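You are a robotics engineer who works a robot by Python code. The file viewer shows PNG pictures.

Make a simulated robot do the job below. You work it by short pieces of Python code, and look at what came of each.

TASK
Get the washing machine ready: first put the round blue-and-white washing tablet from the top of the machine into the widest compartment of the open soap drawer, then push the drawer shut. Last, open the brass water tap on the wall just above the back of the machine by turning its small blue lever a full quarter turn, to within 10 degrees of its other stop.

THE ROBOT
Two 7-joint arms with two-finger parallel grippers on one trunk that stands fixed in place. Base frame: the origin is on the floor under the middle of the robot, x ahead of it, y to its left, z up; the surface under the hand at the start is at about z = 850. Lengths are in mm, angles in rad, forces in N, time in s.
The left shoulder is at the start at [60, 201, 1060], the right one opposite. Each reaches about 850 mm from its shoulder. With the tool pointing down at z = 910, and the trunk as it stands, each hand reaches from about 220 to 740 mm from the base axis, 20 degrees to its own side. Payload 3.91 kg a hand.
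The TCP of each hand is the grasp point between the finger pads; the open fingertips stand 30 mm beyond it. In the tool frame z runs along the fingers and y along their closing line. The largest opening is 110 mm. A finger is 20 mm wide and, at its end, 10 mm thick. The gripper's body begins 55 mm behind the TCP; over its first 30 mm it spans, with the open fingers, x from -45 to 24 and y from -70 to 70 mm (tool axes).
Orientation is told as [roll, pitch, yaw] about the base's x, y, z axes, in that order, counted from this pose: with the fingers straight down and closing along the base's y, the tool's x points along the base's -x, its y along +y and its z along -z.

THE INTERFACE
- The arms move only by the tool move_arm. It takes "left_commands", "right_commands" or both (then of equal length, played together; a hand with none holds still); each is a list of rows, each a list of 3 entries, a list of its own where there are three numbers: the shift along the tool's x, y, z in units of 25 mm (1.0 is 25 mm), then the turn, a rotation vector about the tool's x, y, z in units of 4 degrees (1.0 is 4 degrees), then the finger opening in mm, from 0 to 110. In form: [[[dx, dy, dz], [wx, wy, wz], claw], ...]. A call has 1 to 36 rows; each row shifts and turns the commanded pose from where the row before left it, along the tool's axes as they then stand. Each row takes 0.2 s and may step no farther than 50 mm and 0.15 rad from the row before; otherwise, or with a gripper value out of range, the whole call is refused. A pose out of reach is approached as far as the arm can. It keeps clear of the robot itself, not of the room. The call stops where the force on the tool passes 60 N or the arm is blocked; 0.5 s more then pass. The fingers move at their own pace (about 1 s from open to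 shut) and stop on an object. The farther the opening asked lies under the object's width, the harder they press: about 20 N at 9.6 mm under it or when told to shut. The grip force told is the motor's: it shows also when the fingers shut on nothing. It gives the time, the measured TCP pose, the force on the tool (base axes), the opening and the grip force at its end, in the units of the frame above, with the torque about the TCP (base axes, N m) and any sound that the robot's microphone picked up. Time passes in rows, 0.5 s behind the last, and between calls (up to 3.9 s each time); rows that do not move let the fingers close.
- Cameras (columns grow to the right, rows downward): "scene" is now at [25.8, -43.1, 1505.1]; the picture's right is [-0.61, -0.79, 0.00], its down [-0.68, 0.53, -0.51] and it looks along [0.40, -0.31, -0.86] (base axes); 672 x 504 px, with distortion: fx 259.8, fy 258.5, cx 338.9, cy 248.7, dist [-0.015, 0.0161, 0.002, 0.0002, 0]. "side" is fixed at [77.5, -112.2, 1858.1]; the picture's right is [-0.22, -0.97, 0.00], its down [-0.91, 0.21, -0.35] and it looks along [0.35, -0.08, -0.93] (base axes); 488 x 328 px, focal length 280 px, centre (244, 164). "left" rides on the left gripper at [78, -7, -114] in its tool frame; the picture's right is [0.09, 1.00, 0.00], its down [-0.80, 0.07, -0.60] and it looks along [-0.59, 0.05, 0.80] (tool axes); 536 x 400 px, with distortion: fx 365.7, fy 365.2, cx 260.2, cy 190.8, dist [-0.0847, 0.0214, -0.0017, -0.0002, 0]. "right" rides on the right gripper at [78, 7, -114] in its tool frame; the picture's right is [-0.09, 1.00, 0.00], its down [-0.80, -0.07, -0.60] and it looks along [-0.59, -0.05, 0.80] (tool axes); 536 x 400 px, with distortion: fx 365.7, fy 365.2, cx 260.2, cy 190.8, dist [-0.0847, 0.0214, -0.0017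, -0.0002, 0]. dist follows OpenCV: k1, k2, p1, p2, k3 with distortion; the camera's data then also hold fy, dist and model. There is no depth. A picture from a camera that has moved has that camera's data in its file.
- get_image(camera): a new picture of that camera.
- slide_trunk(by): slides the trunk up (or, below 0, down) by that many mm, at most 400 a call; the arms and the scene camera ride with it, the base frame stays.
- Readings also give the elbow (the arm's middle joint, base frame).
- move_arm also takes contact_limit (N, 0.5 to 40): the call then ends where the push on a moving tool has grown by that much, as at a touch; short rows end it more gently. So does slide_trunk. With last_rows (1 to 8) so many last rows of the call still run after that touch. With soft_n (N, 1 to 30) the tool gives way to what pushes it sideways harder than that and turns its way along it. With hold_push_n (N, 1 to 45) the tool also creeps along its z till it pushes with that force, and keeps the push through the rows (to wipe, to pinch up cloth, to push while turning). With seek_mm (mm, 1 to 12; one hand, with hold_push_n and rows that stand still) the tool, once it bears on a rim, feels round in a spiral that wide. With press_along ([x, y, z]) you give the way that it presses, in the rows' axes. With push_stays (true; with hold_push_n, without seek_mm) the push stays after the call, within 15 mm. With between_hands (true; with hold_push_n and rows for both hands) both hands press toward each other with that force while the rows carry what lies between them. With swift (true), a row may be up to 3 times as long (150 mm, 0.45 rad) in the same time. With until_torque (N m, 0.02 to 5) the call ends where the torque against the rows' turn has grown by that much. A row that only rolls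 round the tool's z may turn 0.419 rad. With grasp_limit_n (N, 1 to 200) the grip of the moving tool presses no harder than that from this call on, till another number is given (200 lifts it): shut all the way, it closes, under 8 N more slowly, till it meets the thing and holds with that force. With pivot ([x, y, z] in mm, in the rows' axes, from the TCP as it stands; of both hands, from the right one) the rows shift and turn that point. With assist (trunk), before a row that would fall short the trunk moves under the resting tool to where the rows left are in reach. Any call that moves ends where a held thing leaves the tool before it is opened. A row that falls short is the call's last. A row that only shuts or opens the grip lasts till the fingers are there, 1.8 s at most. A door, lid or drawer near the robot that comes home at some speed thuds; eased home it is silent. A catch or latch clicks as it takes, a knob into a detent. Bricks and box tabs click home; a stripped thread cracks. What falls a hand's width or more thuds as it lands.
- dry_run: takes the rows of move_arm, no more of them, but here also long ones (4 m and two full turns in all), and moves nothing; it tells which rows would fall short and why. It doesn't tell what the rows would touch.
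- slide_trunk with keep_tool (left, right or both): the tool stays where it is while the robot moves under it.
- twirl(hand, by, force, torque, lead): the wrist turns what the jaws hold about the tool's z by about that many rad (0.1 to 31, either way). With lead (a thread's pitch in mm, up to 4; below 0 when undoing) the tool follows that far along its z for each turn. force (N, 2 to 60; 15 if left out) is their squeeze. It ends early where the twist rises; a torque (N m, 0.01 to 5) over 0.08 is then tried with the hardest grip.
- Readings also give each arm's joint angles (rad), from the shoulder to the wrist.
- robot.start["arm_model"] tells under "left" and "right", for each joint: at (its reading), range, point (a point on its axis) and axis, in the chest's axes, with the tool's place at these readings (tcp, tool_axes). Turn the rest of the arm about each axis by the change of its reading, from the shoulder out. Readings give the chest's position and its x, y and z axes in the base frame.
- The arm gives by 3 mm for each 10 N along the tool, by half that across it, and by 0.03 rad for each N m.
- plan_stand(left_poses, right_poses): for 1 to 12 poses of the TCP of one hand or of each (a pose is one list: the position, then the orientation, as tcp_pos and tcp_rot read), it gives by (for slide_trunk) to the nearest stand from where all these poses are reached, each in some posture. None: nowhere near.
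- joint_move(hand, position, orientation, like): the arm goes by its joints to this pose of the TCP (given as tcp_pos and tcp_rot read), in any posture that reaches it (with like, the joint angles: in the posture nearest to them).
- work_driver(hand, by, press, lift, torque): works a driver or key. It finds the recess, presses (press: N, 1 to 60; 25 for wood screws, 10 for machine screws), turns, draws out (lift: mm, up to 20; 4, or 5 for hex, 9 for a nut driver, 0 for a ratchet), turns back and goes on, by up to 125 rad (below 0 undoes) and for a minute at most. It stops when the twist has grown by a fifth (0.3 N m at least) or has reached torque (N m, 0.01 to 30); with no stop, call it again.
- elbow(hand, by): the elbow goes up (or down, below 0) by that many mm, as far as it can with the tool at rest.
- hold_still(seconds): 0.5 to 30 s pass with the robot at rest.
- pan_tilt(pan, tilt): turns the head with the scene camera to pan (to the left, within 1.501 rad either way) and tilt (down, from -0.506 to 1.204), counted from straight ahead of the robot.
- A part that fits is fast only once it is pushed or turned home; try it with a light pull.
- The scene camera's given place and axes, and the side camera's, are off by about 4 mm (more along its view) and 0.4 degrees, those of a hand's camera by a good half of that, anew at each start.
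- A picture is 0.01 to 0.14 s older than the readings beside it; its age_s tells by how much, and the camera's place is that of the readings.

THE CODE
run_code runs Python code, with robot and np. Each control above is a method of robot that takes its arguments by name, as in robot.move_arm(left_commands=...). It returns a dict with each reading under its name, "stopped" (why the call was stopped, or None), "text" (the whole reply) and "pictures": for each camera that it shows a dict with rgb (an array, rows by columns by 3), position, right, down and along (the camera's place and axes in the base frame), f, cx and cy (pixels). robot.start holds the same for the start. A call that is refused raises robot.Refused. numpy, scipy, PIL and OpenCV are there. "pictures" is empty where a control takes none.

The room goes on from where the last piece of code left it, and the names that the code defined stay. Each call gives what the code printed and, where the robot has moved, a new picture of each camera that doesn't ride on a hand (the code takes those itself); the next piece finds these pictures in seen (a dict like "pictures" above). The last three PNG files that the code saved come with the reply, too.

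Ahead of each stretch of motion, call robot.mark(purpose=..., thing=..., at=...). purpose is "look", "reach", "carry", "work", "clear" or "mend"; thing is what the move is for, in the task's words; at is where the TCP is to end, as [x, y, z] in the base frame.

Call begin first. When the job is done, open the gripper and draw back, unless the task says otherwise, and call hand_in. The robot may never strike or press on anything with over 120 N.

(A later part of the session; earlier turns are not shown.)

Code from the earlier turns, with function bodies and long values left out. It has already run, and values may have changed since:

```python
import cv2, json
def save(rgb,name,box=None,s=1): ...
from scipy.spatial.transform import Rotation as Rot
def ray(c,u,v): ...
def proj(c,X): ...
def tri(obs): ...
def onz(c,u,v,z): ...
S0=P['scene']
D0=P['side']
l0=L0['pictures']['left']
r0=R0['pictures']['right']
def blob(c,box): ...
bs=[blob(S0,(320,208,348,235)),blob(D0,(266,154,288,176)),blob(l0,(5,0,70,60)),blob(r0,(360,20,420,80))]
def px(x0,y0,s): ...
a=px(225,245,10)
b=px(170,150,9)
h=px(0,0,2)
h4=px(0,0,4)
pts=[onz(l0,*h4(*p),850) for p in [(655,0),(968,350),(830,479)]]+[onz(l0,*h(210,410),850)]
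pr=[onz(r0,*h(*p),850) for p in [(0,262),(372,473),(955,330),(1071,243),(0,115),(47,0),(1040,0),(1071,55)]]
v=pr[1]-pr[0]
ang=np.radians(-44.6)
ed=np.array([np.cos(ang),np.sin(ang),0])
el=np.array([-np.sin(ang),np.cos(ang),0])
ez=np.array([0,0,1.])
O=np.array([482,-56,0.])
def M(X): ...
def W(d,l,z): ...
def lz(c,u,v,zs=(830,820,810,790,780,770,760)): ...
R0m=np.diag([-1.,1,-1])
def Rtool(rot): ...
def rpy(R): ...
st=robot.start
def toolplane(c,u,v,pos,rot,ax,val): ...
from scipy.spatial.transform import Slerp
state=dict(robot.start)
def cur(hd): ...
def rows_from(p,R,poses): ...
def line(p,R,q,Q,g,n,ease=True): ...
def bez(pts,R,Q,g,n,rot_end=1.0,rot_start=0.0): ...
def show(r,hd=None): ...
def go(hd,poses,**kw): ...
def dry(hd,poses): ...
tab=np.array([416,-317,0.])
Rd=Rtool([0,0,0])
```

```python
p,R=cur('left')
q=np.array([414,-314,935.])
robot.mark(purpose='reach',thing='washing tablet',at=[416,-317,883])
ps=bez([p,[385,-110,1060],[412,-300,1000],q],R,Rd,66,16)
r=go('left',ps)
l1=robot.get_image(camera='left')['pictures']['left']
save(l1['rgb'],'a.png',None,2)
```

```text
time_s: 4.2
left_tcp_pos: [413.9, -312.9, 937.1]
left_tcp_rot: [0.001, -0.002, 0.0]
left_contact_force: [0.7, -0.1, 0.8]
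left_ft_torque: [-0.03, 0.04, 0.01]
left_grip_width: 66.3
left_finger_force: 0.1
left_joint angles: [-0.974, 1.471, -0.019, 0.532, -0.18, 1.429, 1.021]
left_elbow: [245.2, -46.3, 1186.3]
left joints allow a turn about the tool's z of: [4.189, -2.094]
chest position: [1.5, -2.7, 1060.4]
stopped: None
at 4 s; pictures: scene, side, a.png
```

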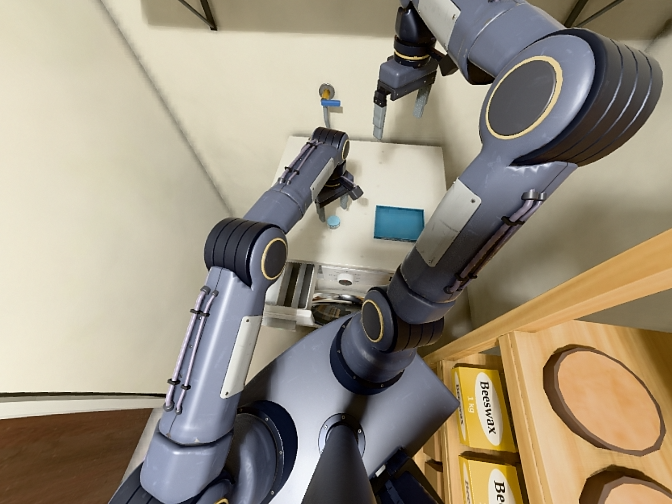

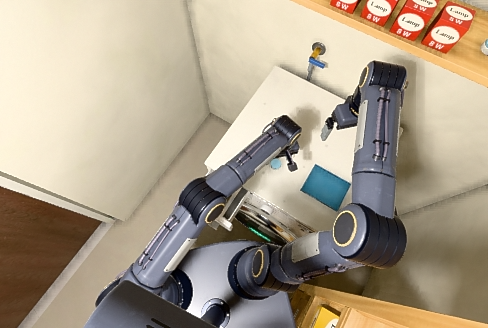

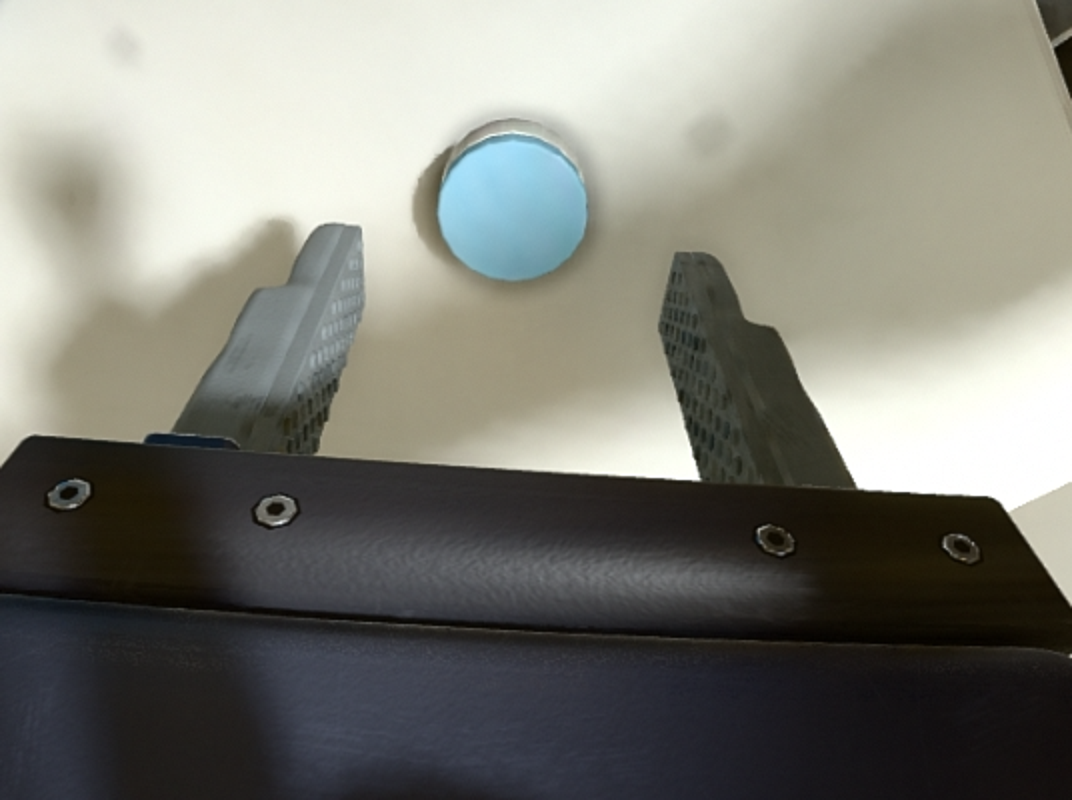

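```python
b1=blob(l1,(205,55,310,150));print(b1)
print(tri([(l1,b1[0],b1[1]),(l0,*bs[2][:2]),(r0,*bs[3][:2])]),tri([(l1,b1[0],b1[1]),(l0,*h4(127,100))]))
im=l1['rgb'].astype(int);m=(((im[...,2]-im[...,0])>25)&(im[...,2]>130)).astype(np.uint8);m[170:]=0
cn=max(cv2.findContours(m,cv2.RETR_EXTERNAL,cv2.CHAIN_APPROX_NONE)[0],key=len)[:,0]
Q=np.array([onz(l1,u,v,868)[:2] for u,v in cn],np.float32);print(cv2.fitEllipse(Q))
print('bottom edge',[onz(l1,*h(518,119),z) for z in (854,850,846)],'top edge',onz(l1,*h(518,136),868))
for p_ in [(360,226),(676,252),(365,303),(659,327)]:
    print(p_,toolplane(l1,*h(*p_),state['left_tcp_pos'],state['left_tcp_rot'],2,30))
print('spot',tri([(l1,*h(712,133)),(l0,*h4(305,30)),(r0,*h(867,55))]),tri([(l1,*h(712,133)),(l0,*h4(305,30))]))
```

```text
(np.float64(255.97876808212786), np.float64(103.13672421838544), np.int64(4286))
(array([ 414.4, -317.2,  867.3]), [0.6, 2.1, 2.7]) (array([ 412.9, -317.2,  868.5]), [0.4, 0.4])
((414.68292236328125, -317.1612243652344), (39.136043548583984, 40.79668045043945), 85.53023529052734)
bottom edge [array([ 394.3, -317.6,  854. ]), array([ 395.5, -317.5,  850. ]), array([ 396.7, -317.5,  846. ])] top edge [ 394.4 -317.6  868. ]
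(360, 226) [ 10.2 -37.4  30. ]
(676, 252) [10.1 30.6 30. ]
(365, 303) [ -8.7 -37.   30. ]
(659, 327) [-9.2 30.7 30. ]
spot (array([ 394.3, -265.1,  851.1]), [0.9, 1.7, 2.3]) (array([ 392.9, -264.6,  852.3]), [0.6, 0.6])
at 4 s; pictures: none, as the robot has not moved
```

```python
p,R=cur('left')
q=np.array([414.3,-313.7,884.])
robot.mark(purpose='reach',thing='washing tablet',at=q.tolist())
ps=line(p,R,q,Rd,60,6)+[(q,Rd,60),(q,Rd,0)]
r=go('left',ps,grasp_limit_n=12)
l2=robot.get_image(camera='left')['pictures']['left']
save(l2['rgb'],'a.png',None,2)
```

```text
time_s: 7.1
left_tcp_pos: [412.3, -314.5, 882.7]
left_tcp_rot: [-0.002, 0.001, -0.001]
left_contact_force: [0.9, -0.6, 1.7]
left_mean force: [0.29, 0.03, 0.05]
left_ft_torque: [-0.01, -0.05, 0.02]
left_grip_width: 39.2
left_finger_force: 11.7
left_joint angles: [-0.958, 1.532, -0.024, 0.581, -0.18, 1.318, 1.025]
left_elbow: [255.9, -56.0, 1166.1]
left joints allow a turn about the tool's z of: [4.189, -2.094]
chest position: [1.5, -2.8, 1060.5]
stopped: None
at 7 s; pictures: scene, side, a.png
```

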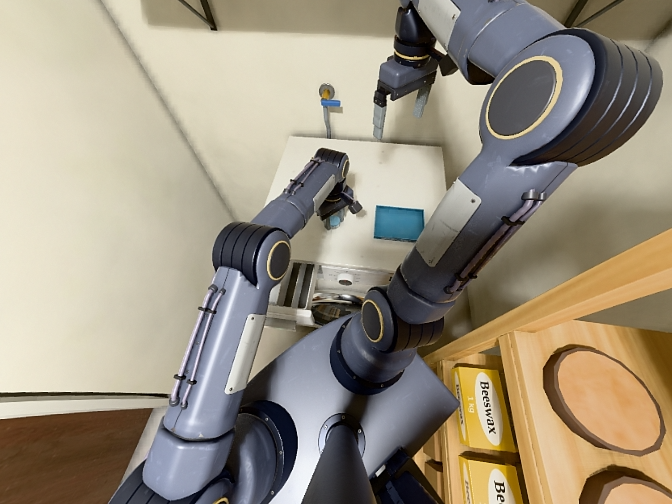

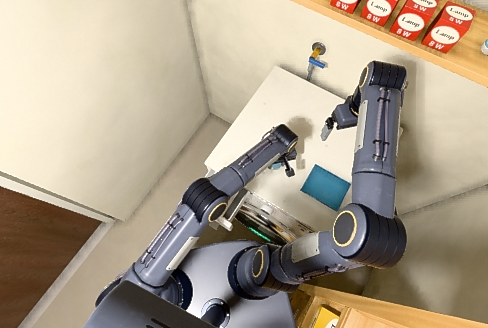

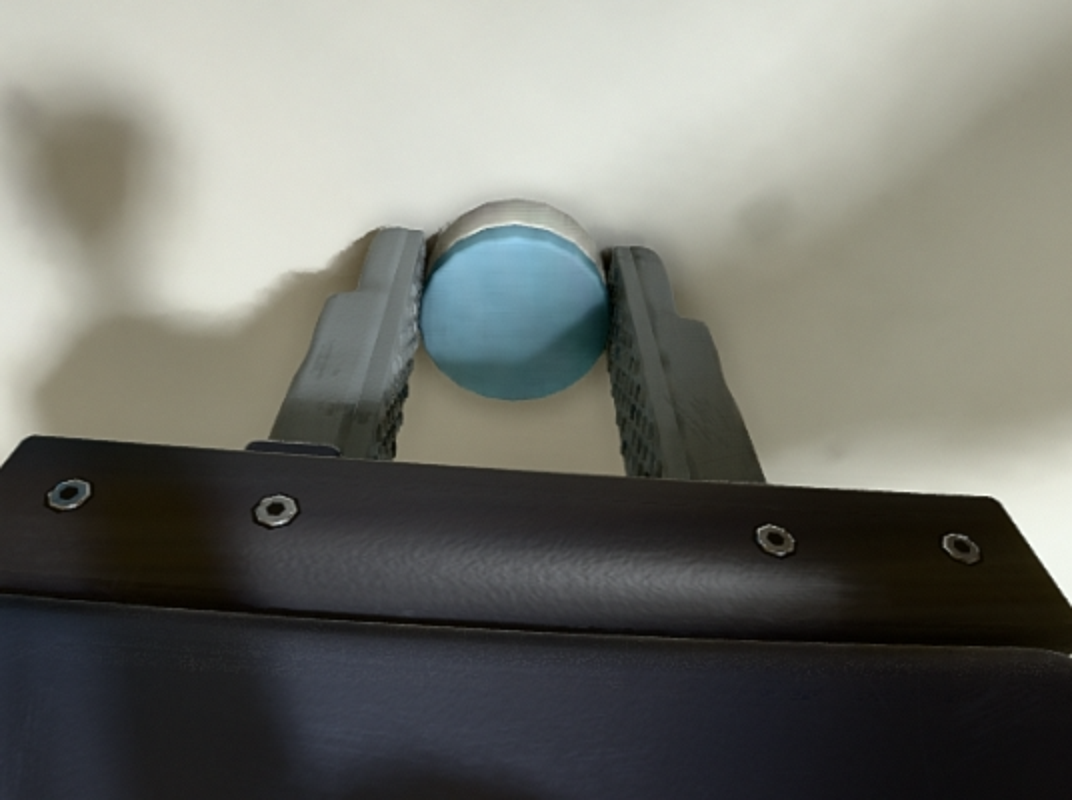

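```python
p,R=cur('left')
q=W(-75,-65,885)
robot.mark(purpose='carry',thing='washing tablet',at=W(-75,-65,778).tolist())
ps=bez([p,p+[0,0,75],q+[0,0,70],q],R,Rd,0,16)
r=go('left',ps)
l3=robot.get_image(camera='left')['pictures']['left']
save(l3['rgb'],'a.png',None,2)
```

```text
time_s: 10.7
left_tcp_pos: [384.7, -49.0, 886.3]
left_tcp_rot: [-0.002, 0.003, -0.001]
left_contact_force: [0.3, 0.4, 0.0]
left_ft_torque: [-0.03, -0.02, 0.0]
left_grip_width: 39.2
left_finger_force: 10.7
left_joint angles: [-0.742, 0.869, -0.122, 1.782, -0.274, 0.728, 0.878]
left_elbow: [250.2, 111.2, 1325.0]
left joints allow a turn about the tool's z of: [4.538, -3.142]
chest position: [2.4, -0.7, 1059.1]
stopped: None
at 11 s; pictures: scene, side, a.png
```

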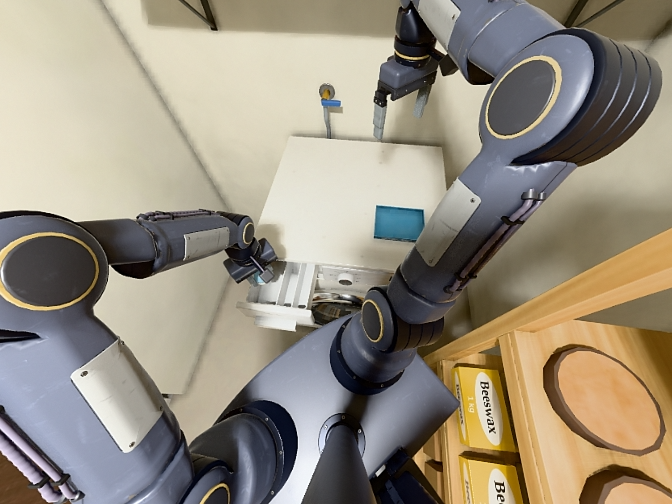

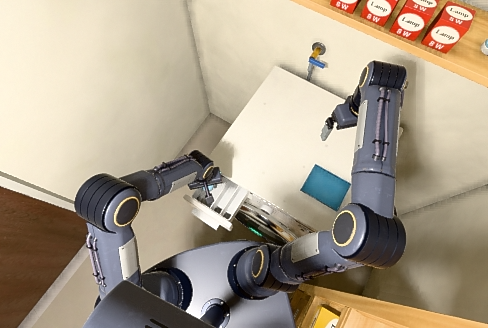

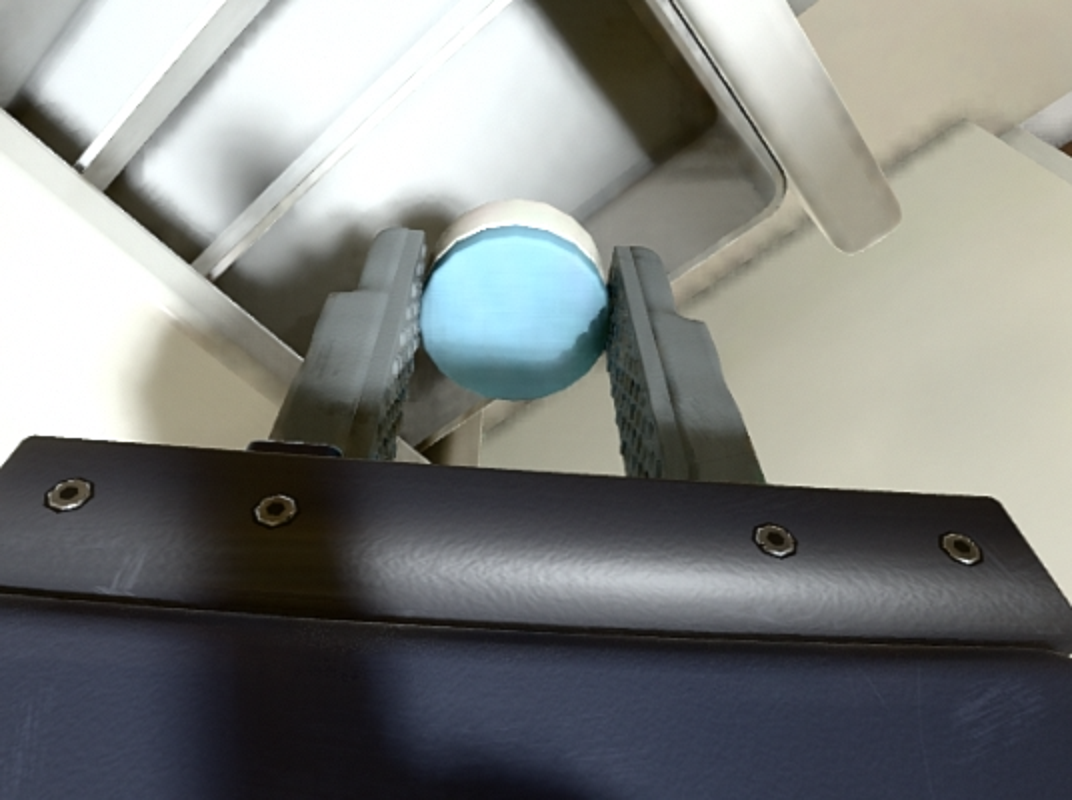

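```python
zs=(830,820,812,800,760,750,740,730)
for n,p_ in [('left wall top inner',(720,243)),('left wall top inner2',(450,425)),('left wall floor',(630,182)),('front floor',(660,45)),('floor corner',(718,122)),('front wall top inner',(710,85)),('div top L edge',(350,150)),('div top R edge',(340,143)),('div floor R',(325,135)),('panel corner back',(843,255)),('panel corner front',(905,220)),('panel front edge',(800,25)),('top edge',(150,290)),('slab bottom edge',(180,258))]:
    print(n,lz(l3,*h(*p_),zs=(850,)+zs))
for p_,q_ in [((843,255),(1275,66)),((905,220),(1316,32)),((790,195),(1215,25))]:
    X,e=tri([(l3,*h(*p_)),(l0,*h4(*q_))]);print(M(X),e)
print(M(state['left_tcp_pos']))
save(l3['rgb'],'a.png',(280,0,480,180),6)
```

```text
left wall top inner [(-111.2, -40.6, 850.0), (-109.6, -29.6, 830.0), (-108.8, -24.0, 820.0), (-108.1, -19.7, 812.0), (-107.1, -13.0, 800.0), (-103.8, 9.1, 760.0), (-103.1, 14.6, 750.0), (-102.3, 20.2, 740.0), (-101.4, 25.7, 730.0)]
left wall top inner2 [(-28.3, -41.2, 850.0), (-15.6, -30.3, 830.0), (-9.3, -24.8, 820.0), (-4.2, -20.4, 812.0), (3.4, -13.8, 800.0), (28.8, 8.1, 760.0), (35.2, 13.6, 750.0), (41.4, 19.1, 740.0), (47.8, 24.6, 730.0)]
left wall floor [(-103.9, -65.2, 850.0), (-101.3, -57.5, 830.0), (-99.9, -53.6, 820.0), (-98.9, -50.5, 812.0), (-97.3, -45.8, 800.0), (-92.2, -30.3, 760.0), (-90.8, -26.4, 750.0), (-89.6, -22.5, 740.0), (-88.2, -18.6, 730.0)]
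front floor [(-124.5, -84.1, 850.0), (-124.7, -78.8, 830.0), (-124.7, -76.2, 820.0), (-124.8, -74.1, 812.0), (-124.9, -70.9, 800.0), (-125.2, -60.4, 760.0), (-125.3, -57.8, 750.0), (-125.3, -55.2, 740.0), (-125.5, -52.5, 730.0)]
floor corner [(-125.3, -64.3, 850.0), (-125.6, -56.3, 830.0), (-125.7, -52.3, 820.0), (-125.7, -49.1, 812.0), (-125.9, -44.4, 800.0), (-126.4, -28.5, 760.0), (-126.5, -24.6, 750.0), (-126.6, -20.6, 740.0), (-126.7, -16.7, 730.0)]
front wall top inner [(-127.9, -71.5, 850.0), (-128.6, -64.6, 830.0), (-128.9, -61.1, 820.0), (-129.1, -58.4, 812.0), (-129.4, -54.2, 800.0), (-130.7, -40.2, 760.0), (-130.9, -36.8, 750.0), (-131.3, -33.4, 740.0), (-131.5, -29.8, 730.0)]
div top L edge [(-63.6, -108.7, 850.0), (-55.5, -106.7, 830.0), (-51.5, -105.7, 820.0), (-48.4, -104.9, 812.0), (-43.6, -103.6, 800.0), (-27.6, -99.7, 760.0), (-23.6, -98.7, 750.0), (-19.6, -97.7, 740.0), (-15.6, -96.7, 730.0)]
div top R edge [(-63.1, -111.1, 850.0), (-55.0, -109.4, 830.0), (-51.0, -108.5, 820.0), (-47.8, -107.9, 812.0), (-42.9, -106.9, 800.0), (-26.8, -103.5, 760.0), (-22.8, -102.7, 750.0), (-18.8, -101.8, 740.0), (-14.7, -101.0, 730.0)]
div floor R [(-62.0, -114.2, 850.0), (-53.8, -113.0, 830.0), (-49.7, -112.4, 820.0), (-46.4, -111.9, 812.0), (-41.4, -111.1, 800.0), (-25.1, -108.6, 760.0), (-20.9, -108.0, 750.0), (-16.9, -107.4, 740.0), (-12.8, -106.7, 730.0)]
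panel corner back [(-131.7, -19.9, 850.0), (-132.7, -6.0, 830.0), (-133.2, 0.9, 820.0), (-133.7, 6.4, 812.0), (-134.3, 14.7, 800.0), (-136.5, 42.5, 760.0), (-137.1, 49.3, 750.0), (-137.6, 56.3, 740.0), (-138.2, 63.2, 730.0)]
panel corner front [(-146.6, -18.7, 850.0), (-149.7, -4.8, 830.0), (-151.2, 2.2, 820.0), (-152.4, 7.9, 812.0), (-154.3, 16.1, 800.0), (-160.4, 44.2, 760.0), (-161.9, 51.1, 750.0), (-163.5, 58.1, 740.0), (-165.0, 65.1, 730.0)]
panel front edge [(-147.5, -70.0, 850.0), (-150.7, -62.9, 830.0), (-152.3, -59.3, 820.0), (-153.6, -56.5, 812.0), (-155.5, -52.2, 800.0), (-162.0, -38.0, 760.0), (-163.5, -34.4, 750.0), (-165.1, -30.8, 740.0), (-166.8, -27.3, 730.0)]
top edge [(-2.0, -117.6, 850.0), (14.2, -116.8, 830.0), (22.3, -116.3, 820.0), (28.7, -116.0, 812.0), (38.5, -115.5, 800.0), (70.8, -114.0, 760.0), (79.0, -113.5, 750.0), (87.0, -113.2, 740.0), (95.2, -112.7, 730.0)]
slab bottom edge [(-14.8, -117.7, 850.0), (-0.3, -116.9, 830.0), (7.0, -116.4, 820.0), (12.7, -116.1, 812.0), (21.4, -115.7, 800.0), (50.4, -114.1, 760.0), (57.6, -113.7, 750.0), (64.8, -113.3, 740.0), (72.1, -112.9, 730.0)]
[-134.4   -0.4  821.6] [1.3, 1.3]
[-151.3   -1.   824.2] [0.8, 0.8]
[-129.2  -22.6  817.8] [1.1, 1.1]
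[-74.2 -63.3 886.3]
at 11 s; pictures: a.png
```

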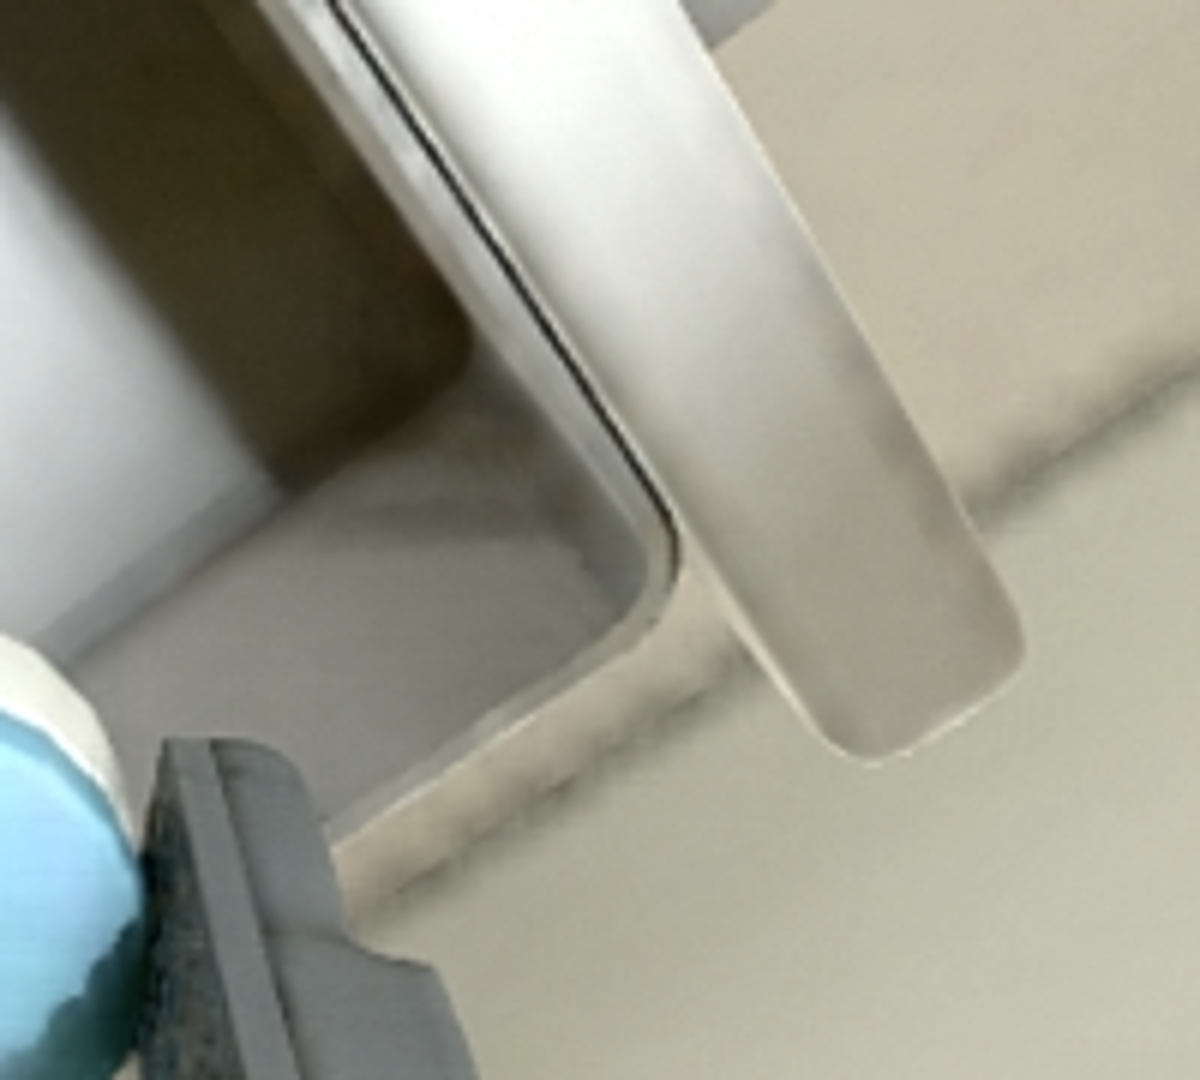

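```python
p,R=cur('left')
q=W(-85,-62.3,812)
robot.mark(purpose='carry',thing='washing tablet',at=W(-85,-62.3,779).tolist())
r=go('left',bez([p,W(-85,-62.3,865),q],R,Rd,0,7))
print(M(state['left_tcp_pos']))
if r['stopped'] is None and np.linalg.norm(r['left_contact_force'])<4:
    p,R=cur('left')
    r=go('left',line(p,R,W(-85,-62.3,772),Rd,0,12,ease=False),contact_limit=3)
    print(M(state['left_tcp_pos']))
l4=robot.get_image(camera='left')['pictures']['left']
save(l4['rgb'],'a.png',None,2)
```

```text
time_s: 12.5
left_tcp_pos: [377.4, -41.7, 810.3]
left_tcp_rot: [0.0, -0.01, 0.0]
left_contact_force: [0.6, -0.8, -0.3]
left_ft_torque: [-0.01, 0.03, 0.02]
left_grip_width: 39.2
left_finger_force: 10.9
left_joint angles: [-0.728, 1.035, -0.166, 1.824, -0.302, 0.51, 0.908]
left_elbow: [275.9, 80.0, 1289.4]
left joints allow a turn about the tool's z of: [4.538, -3.142]
chest position: [2.5, -0.8, 1059.1]
stopped: None
[-84.5 -63.3 810.3]
time_s: 15.7
left_tcp_pos: [377.3, -41.1, 773.7]
left_tcp_rot: [0.001, 0.006, -0.001]
left_contact_force: [-0.8, 0.6, -0.4]
left_ft_torque: [0.0, 0.03, 0.0]
left_grip_width: 39.2
left_finger_force: 11.7
left_joint angles: [-0.7, 1.133, -0.169, 1.794, -0.304, 0.445, 0.901]
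left_elbow: [293.3, 66.7, 1260.5]
left joints allow a turn about the tool's z of: [4.538, -3.142]
chest position: [2.5, -0.8, 1059.1]
stopped in row 12 (left hand): the force on the tool changed by as much as was asked; the commanded pose now lies on the row's line, as far along as the tool got
stopped: stopped in row 12 (left hand): the force on the tool changed by as much as was asked; the commanded pose now lies on the row's line, as far along as the tool got
[-85.  -62.9 773.7]
at 16 s; pictures: scene, side, a.png
```

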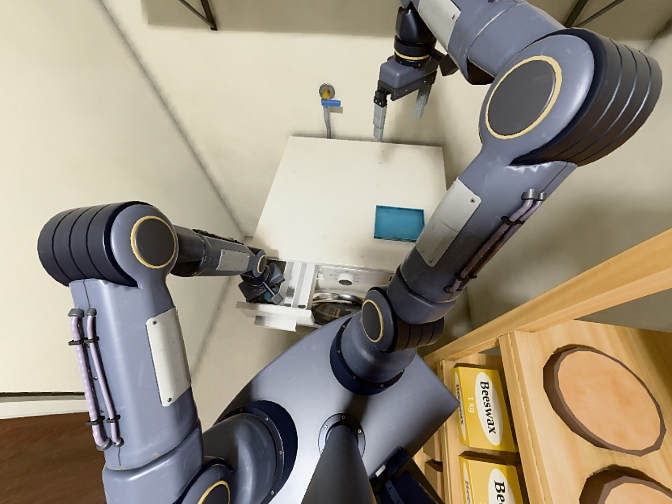

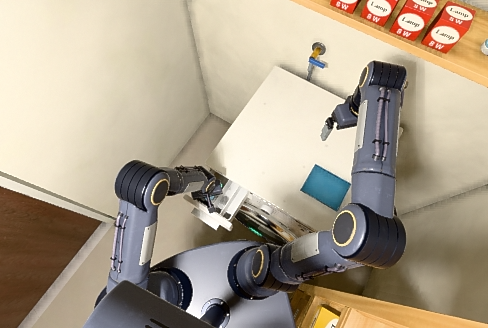

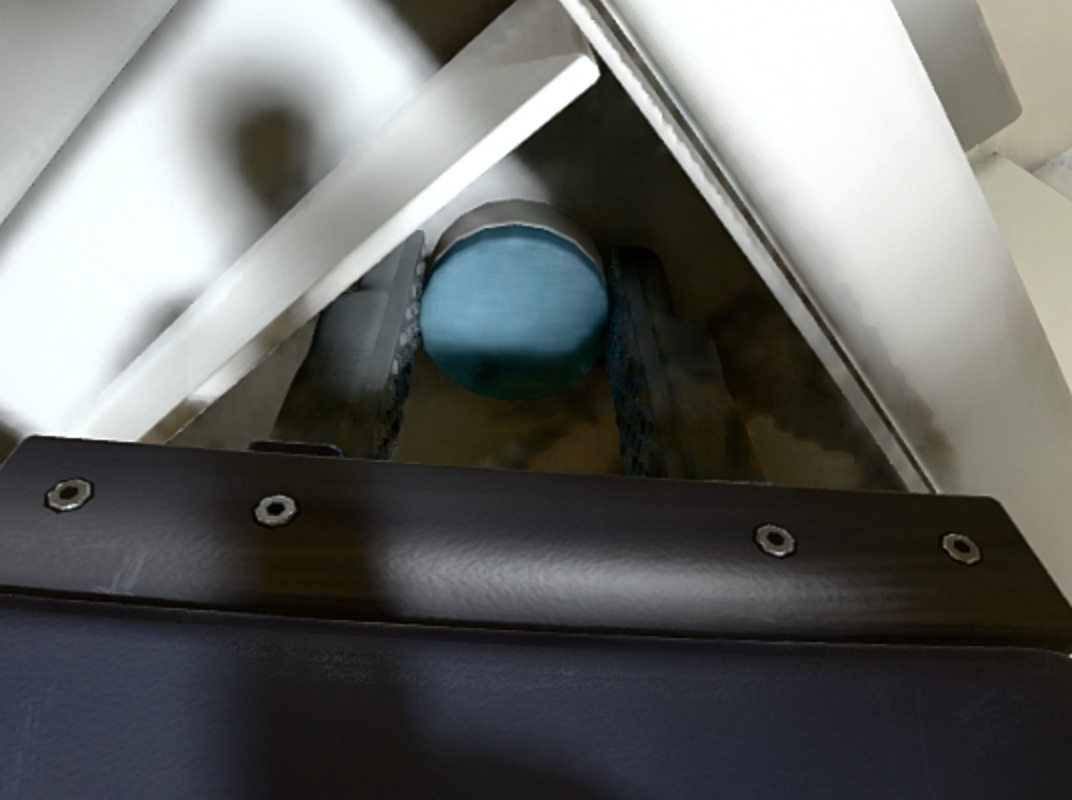

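```python
X,e=tri([(l4,*h(1022,115)),(S0,*a(290,785))]);print('handle',M(X),e)
print([M(onz(S0,*a(*p_),X[2])) for p_ in [(290,785),(708,855),(712,762),(318,712)]])
print(lz(l4,*h(1022,115)))
print('panel front',lz(l4,*h(968,150),(824,)),lz(l4,*h(1060,385),(824,)))
p,R=cur('left')
q=W(-87,-63,876)
robot.mark(purpose='clear',thing='washing tablet',at=q.tolist())
r=go('left',[(p,R,47),(p,R,47)]+bez([p,W(-85,-62.9,850),q],R,Rd,47,8))
l5=robot.get_image(camera='left')['pictures']['left']
save(l5['rgb'],'a.png',None,2)
```

```text
handle [-175.1  -49.2  772.6] [1.5, 1.5]
[array([-175.9,  -50.7,  772.6]), array([-180.5, -171. ,  772.6]), array([-155. , -166.8,  772.6]), array([-154.8,  -52.7,  772.6])]
[(-154.3, -85.3, 830.0), (-157.9, -78.7, 820.0), (-161.4, -72.1, 810.0), (-168.5, -59.0, 790.0), (-172.1, -52.4, 780.0), (-175.5, -45.9, 770.0), (-179.1, -39.3, 760.0)]
panel front [(-151.3, -81.4, 824.0)] [(-149.9, -47.5, 824.0)]
time_s: 19.1
left_tcp_pos: [375.6, -38.0, 876.6]
left_tcp_rot: [-0.002, 0.001, 0.001]
left_contact_force: [0.0, 0.1, -0.6]
left_ft_torque: [0.02, -0.02, 0.01]
left_grip_width: 47.3
left_finger_force: 0.1
left_joint angles: [-0.747, 0.864, -0.145, 1.84, -0.272, 0.672, 0.873]
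left_elbow: [248.3, 112.1, 1326.8]
left joints allow a turn about the tool's z of: [4.538, -3.142]
chest position: [2.4, -0.7, 1059.1]
stopped: None
at 19 s; pictures: scene, side, a.png
```

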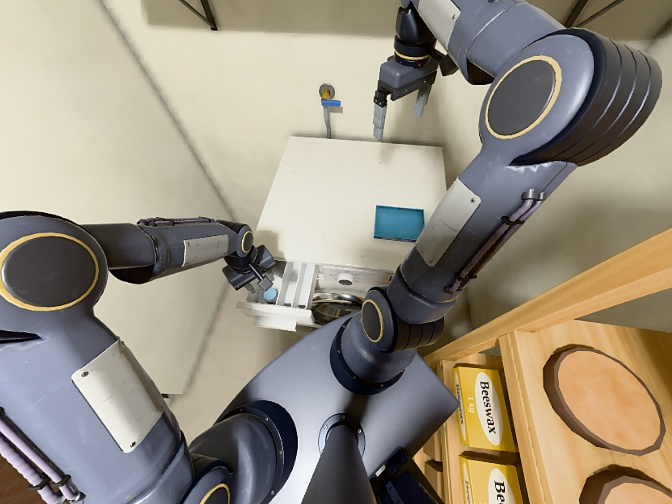

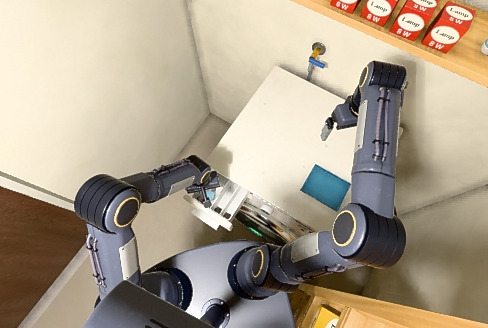

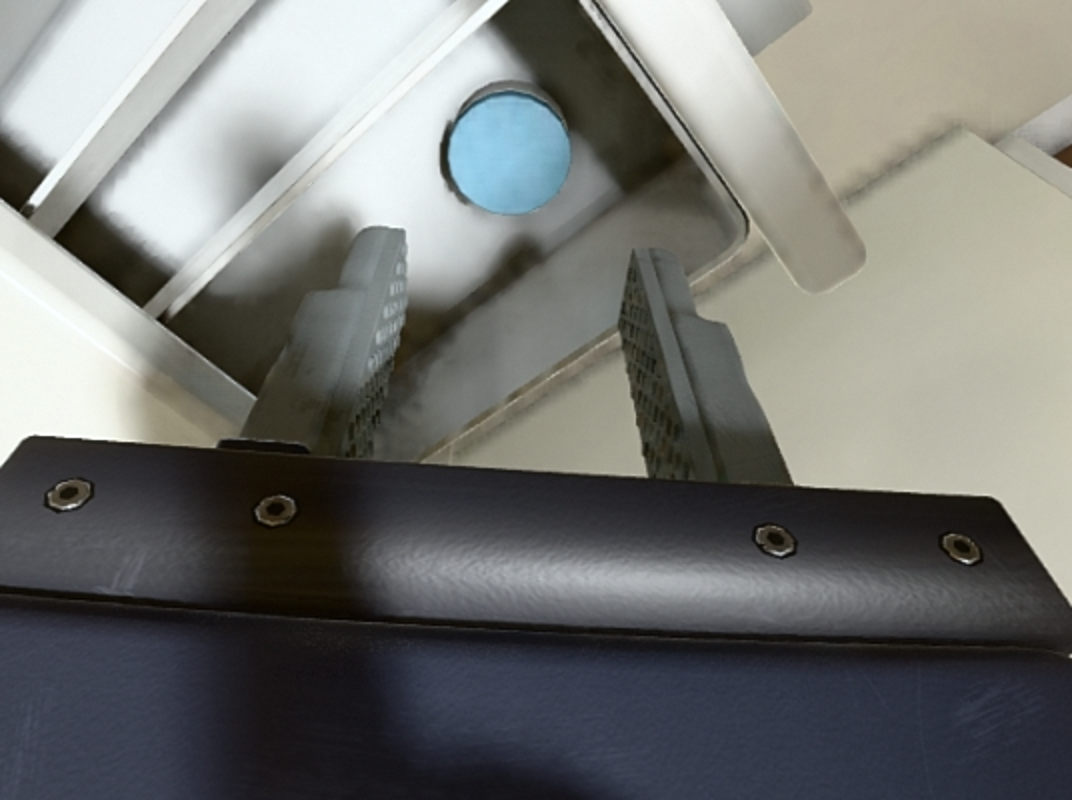

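```python
def onM(c,u,v,ax,val):
    o,r=ray(c,u,v);n=[ed,el,ez][ax]
    t=(val-(o-O)@n)/(r@n);return M(o+t*r)
for lv in (0,-3):
    print(onM(l3,*h(481,415),1,lv),onM(l3,*h(478,462),1,lv),onM(l0,*h4(968,310),1,lv),onM(l0,*h4(975,265),1,lv),onM(S0,*a(300,195),1,lv-5))
Rp=Rtool([0,np.radians(-5),ang])
p,R=cur('left')
q=W(-181,-109,828)
ps1=bez([p,W(-170,-100,885),W(-190,-109,890),q],R,Rp,47,13,rot_end=0.9)
for x,Q,g in ps1:
    tips=[M(x+Q@np.array([sx*10,sy*33,30])) for sx in(-1,1) for sy in(-1,1)]
    print(M(x),max(t[0] for t in tips),min(t[2] for t in tips))
dry('left',ps1+[(W(-20,-109,828),Rp,47)]);
```

```text
[  2.2  -0.  782.2] [  2.   -0.  808.8] [  0.7  -0.  802.6] [ -0.2  -0.  750.6] [  0.3  -5.  783.7]
[ -0.8  -3.  787.4] [ -1.1  -3.  813.5] [ -2.8  -3.  815.8] [ -3.6  -3.  765. ] [ -3.   -8.  790.8]
[-90.6 -62.9 876.8] -60.5 846.7
[-96.9 -65.8 877.5] -67.3 847.3
[-106.3  -70.3  878.5] -77.8 848.2
[-118.4  -75.9  879.7] -91.2 849.2
[-132.2  -82.4  880.9] -106.8 850.3
[-147.2  -89.4  881.5] -124.0 850.8
[-162.4  -96.7  880.4] -141.6 849.6
[-175.9 -103.5  874.2] -157.7 843.4
[-182.2 -107.3  861. ] -166.4 830.2
[-182.9 -108.6  847.8] -169.5 817.0
[-182.2 -108.9  837.3] -169.6 806.5
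[-181.3 -109.   830.5] -168.8 799.7
[-181. -109.  828.] -168.4 797.2
every row is in reach
at 19 s; pictures: scene, side
```

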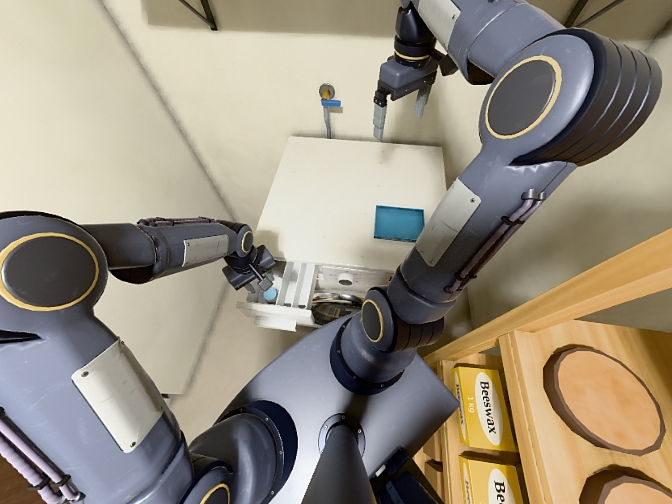

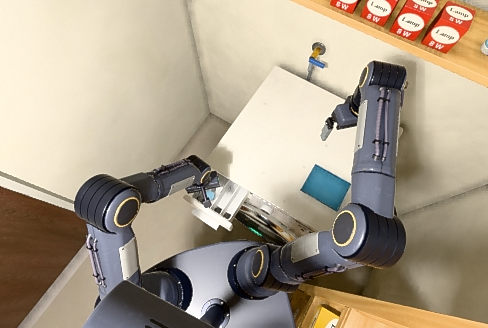

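```python
robot.mark(purpose='reach',thing='soap drawer',at=q.tolist())
r=go('left',ps1);print(M(state['left_tcp_pos']))
l6=robot.get_image(camera='left')['pictures']['left']
save(l6['rgb'],'a.png',None,2)
if r['stopped'] is None and np.linalg.norm(r['left_contact_force'])<4 and np.linalg.norm(np.array(r['left_tcp_pos'])-q)<6:
    p,R=cur('left')
    robot.mark(purpose='work',thing='soap drawer',at=W(-33,-109,828).tolist())
    r=go('left',line(p,R,W(-52,-109,828),Rp,47,16));print(M(state['left_tcp_pos']))
    l7=robot.get_image(camera='left')['pictures']['left']
    save(l7['rgb'],'b.png',None,2)
```

```text
time_s: 22.0
left_tcp_pos: [277.4, -9.0, 827.9]
left_tcp_rot: [0.0, -0.087, -0.777]
left_contact_force: [-0.4, 0.3, -0.1]
left_ft_torque: [-0.01, 0.02, -0.04]
left_grip_width: 47.3
left_finger_force: 0.1
left_joint angles: [-0.857, 0.876, -0.161, 2.241, -0.635, 0.222, 0.588]
left_elbow: [230.0, 91.2, 1328.4]
left joints allow a turn about the tool's z of: [4.189, -4.189]
chest position: [2.2, -0.7, 1059.1]
stopped: None
[-178.7 -110.2  827.9]
time_s: 25.5
left_tcp_pos: [368.2, -95.5, 827.3]
left_tcp_rot: [0.001, -0.084, -0.777]
left_contact_force: [-1.5, 2.0, -0.6]
left_ft_torque: [0.05, 0.01, -0.05]
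left_grip_width: 47.3
left_finger_force: 0.1
left_joint angles: [-0.709, 1.035, 0.014, 1.78, -0.546, 0.541, 0.428]
left_elbow: [283.1, 84.4, 1285.1]
left joints allow a turn about the tool's z of: [3.84, -3.84]
chest position: [2.3, -0.7, 1059.1]
stopped: None
[ -53.3 -108.   827.3]
at 26 s; pictures: scene, side, a.png, b.png
```

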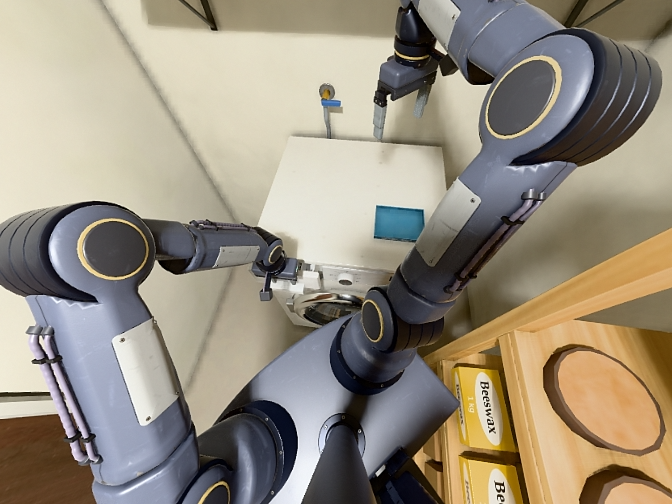

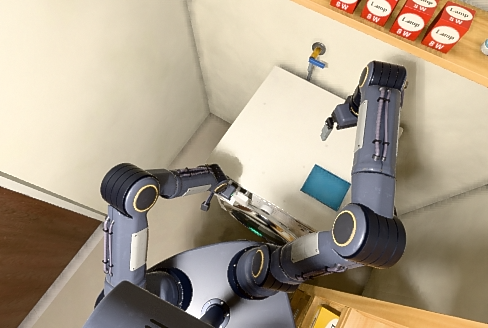

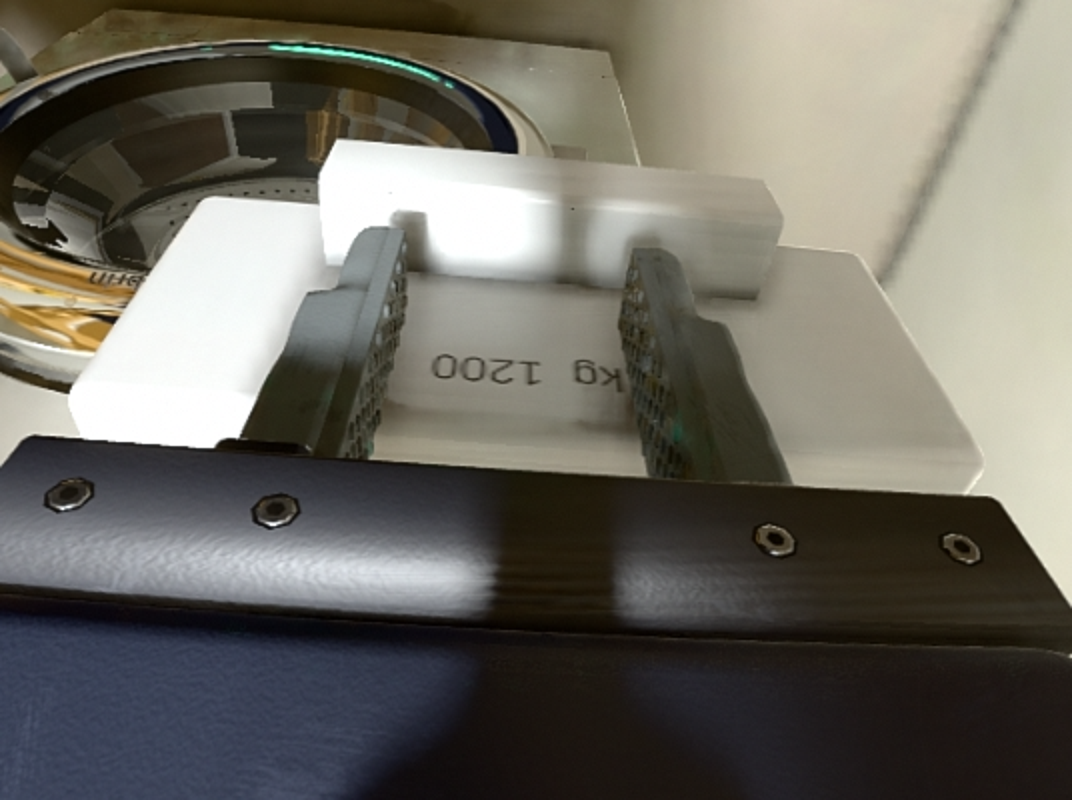

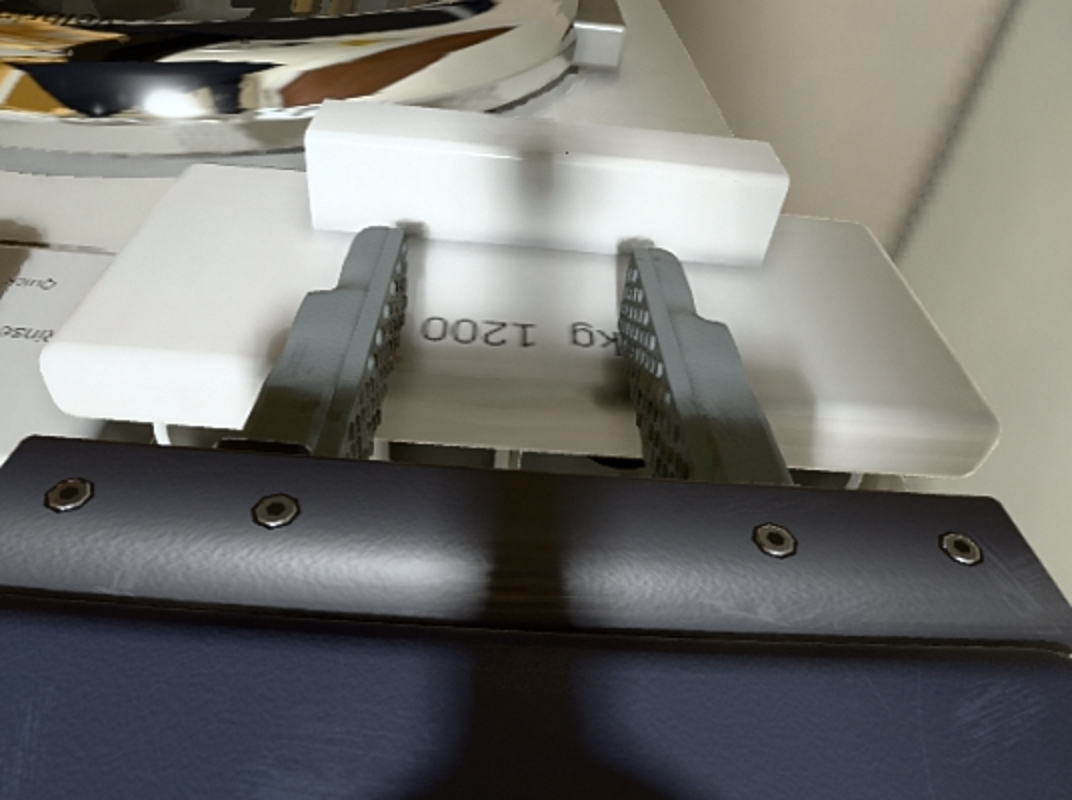

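```python
p,R=cur('left')
robot.mark(purpose='work',thing='soap drawer',at=W(-32,-108.5,827.5).tolist())
r=go('left',line(p,R,W(-25,-108.5,827.5),Rp,47,12,ease=False),contact_limit=14);print(M(state['left_tcp_pos']))
l8=robot.get_image(camera='left')['pictures']['left']
save(l8['rgb'],'b.png',None,2)
```

```text
time_s: 28.4
left_tcp_pos: [387.9, -115.0, 827.1]
left_tcp_rot: [0.001, -0.084, -0.777]
left_contact_force: [-1.5, 1.1, -0.4]
left_ft_torque: [0.06, 0.05, -0.08]
left_grip_width: 47.6
left_finger_force: 0.9
left_joint angles: [-0.691, 1.082, 0.038, 1.663, -0.529, 0.609, 0.391]
left_elbow: [290.6, 78.3, 1274.1]
left joints allow a turn about the tool's z of: [3.84, -3.84]
chest position: [2.3, -0.8, 1059.1]
stopped: None
[ -25.6 -108.1  827.1]
at 29 s; pictures: scene, side, b.png
```

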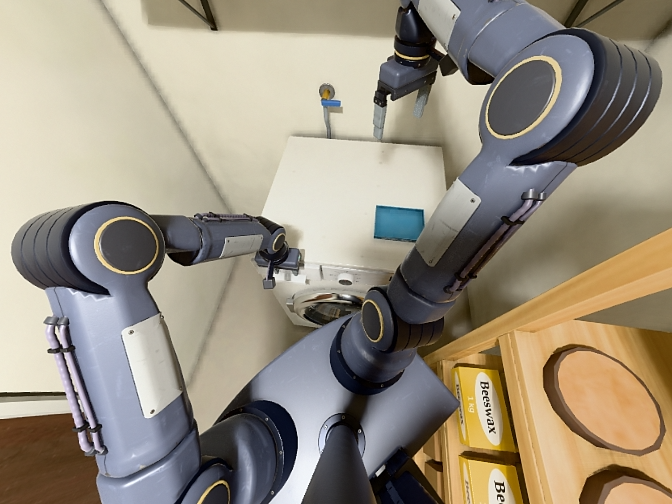

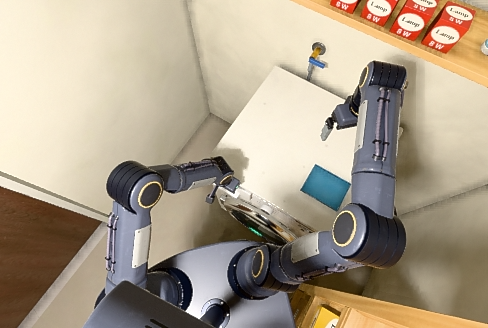

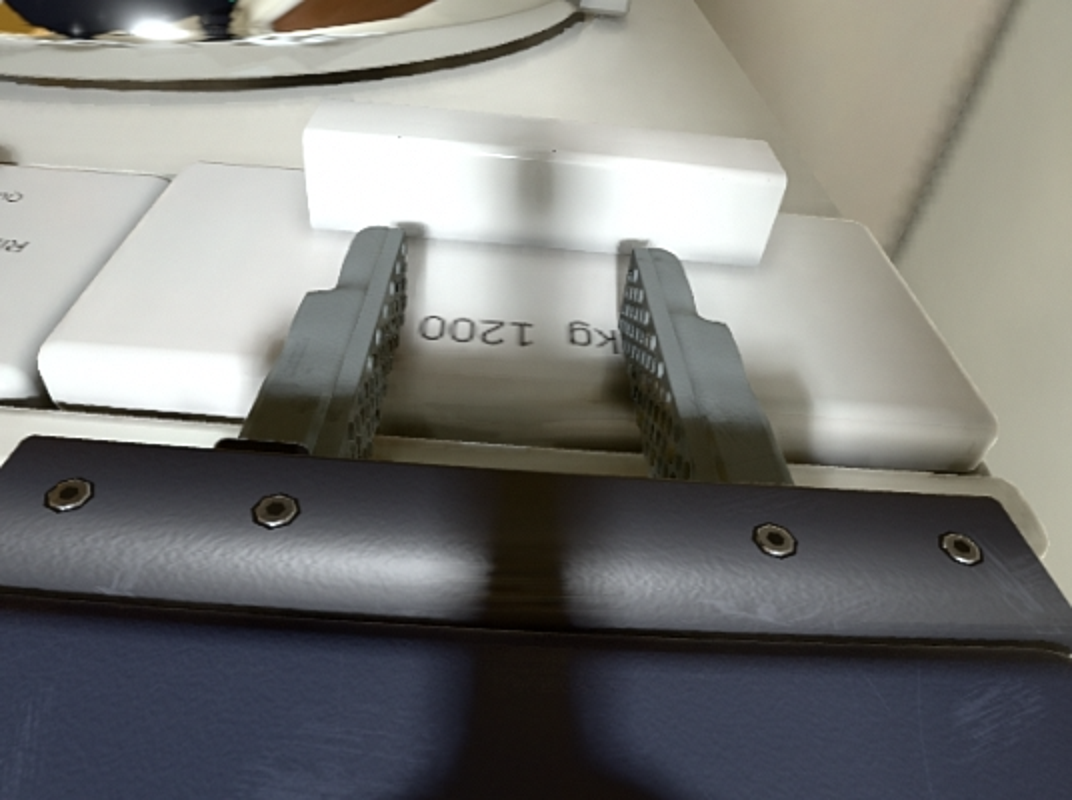

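```python
p,R=cur('left')
robot.mark(purpose='work',thing='soap drawer',at=W(-21,-108.2,827.2).tolist())
r=go('left',line(p,R,W(-15,-108.2,827.2),Rp,47,6,ease=False),contact_limit=10);print(M(state['left_tcp_pos']))
l9=robot.get_image(camera='left')['pictures']['left']
save(l9['rgb'],'b.png',None,2)
```

```text
time_s: 29.9
left_tcp_pos: [394.2, -120.5, 827.9]
left_tcp_rot: [0.004, -0.079, -0.784]
left_contact_force: [-6.0, 7.8, 1.7]
left_ft_torque: [0.19, 0.18, -0.19]
left_grip_width: 46.9
left_finger_force: 0.2
left_joint angles: [-0.689, 1.098, 0.045, 1.628, -0.525, 0.634, 0.377]
left_elbow: [292.4, 76.7, 1273.1]
left joints allow a turn about the tool's z of: [3.84, -3.84]
chest position: [1.0, -0.2, 1059.8]
heard: click
stopped: None
[ -17.2 -107.6  827.9]
at 30 s; pictures: scene, side, b.png
```

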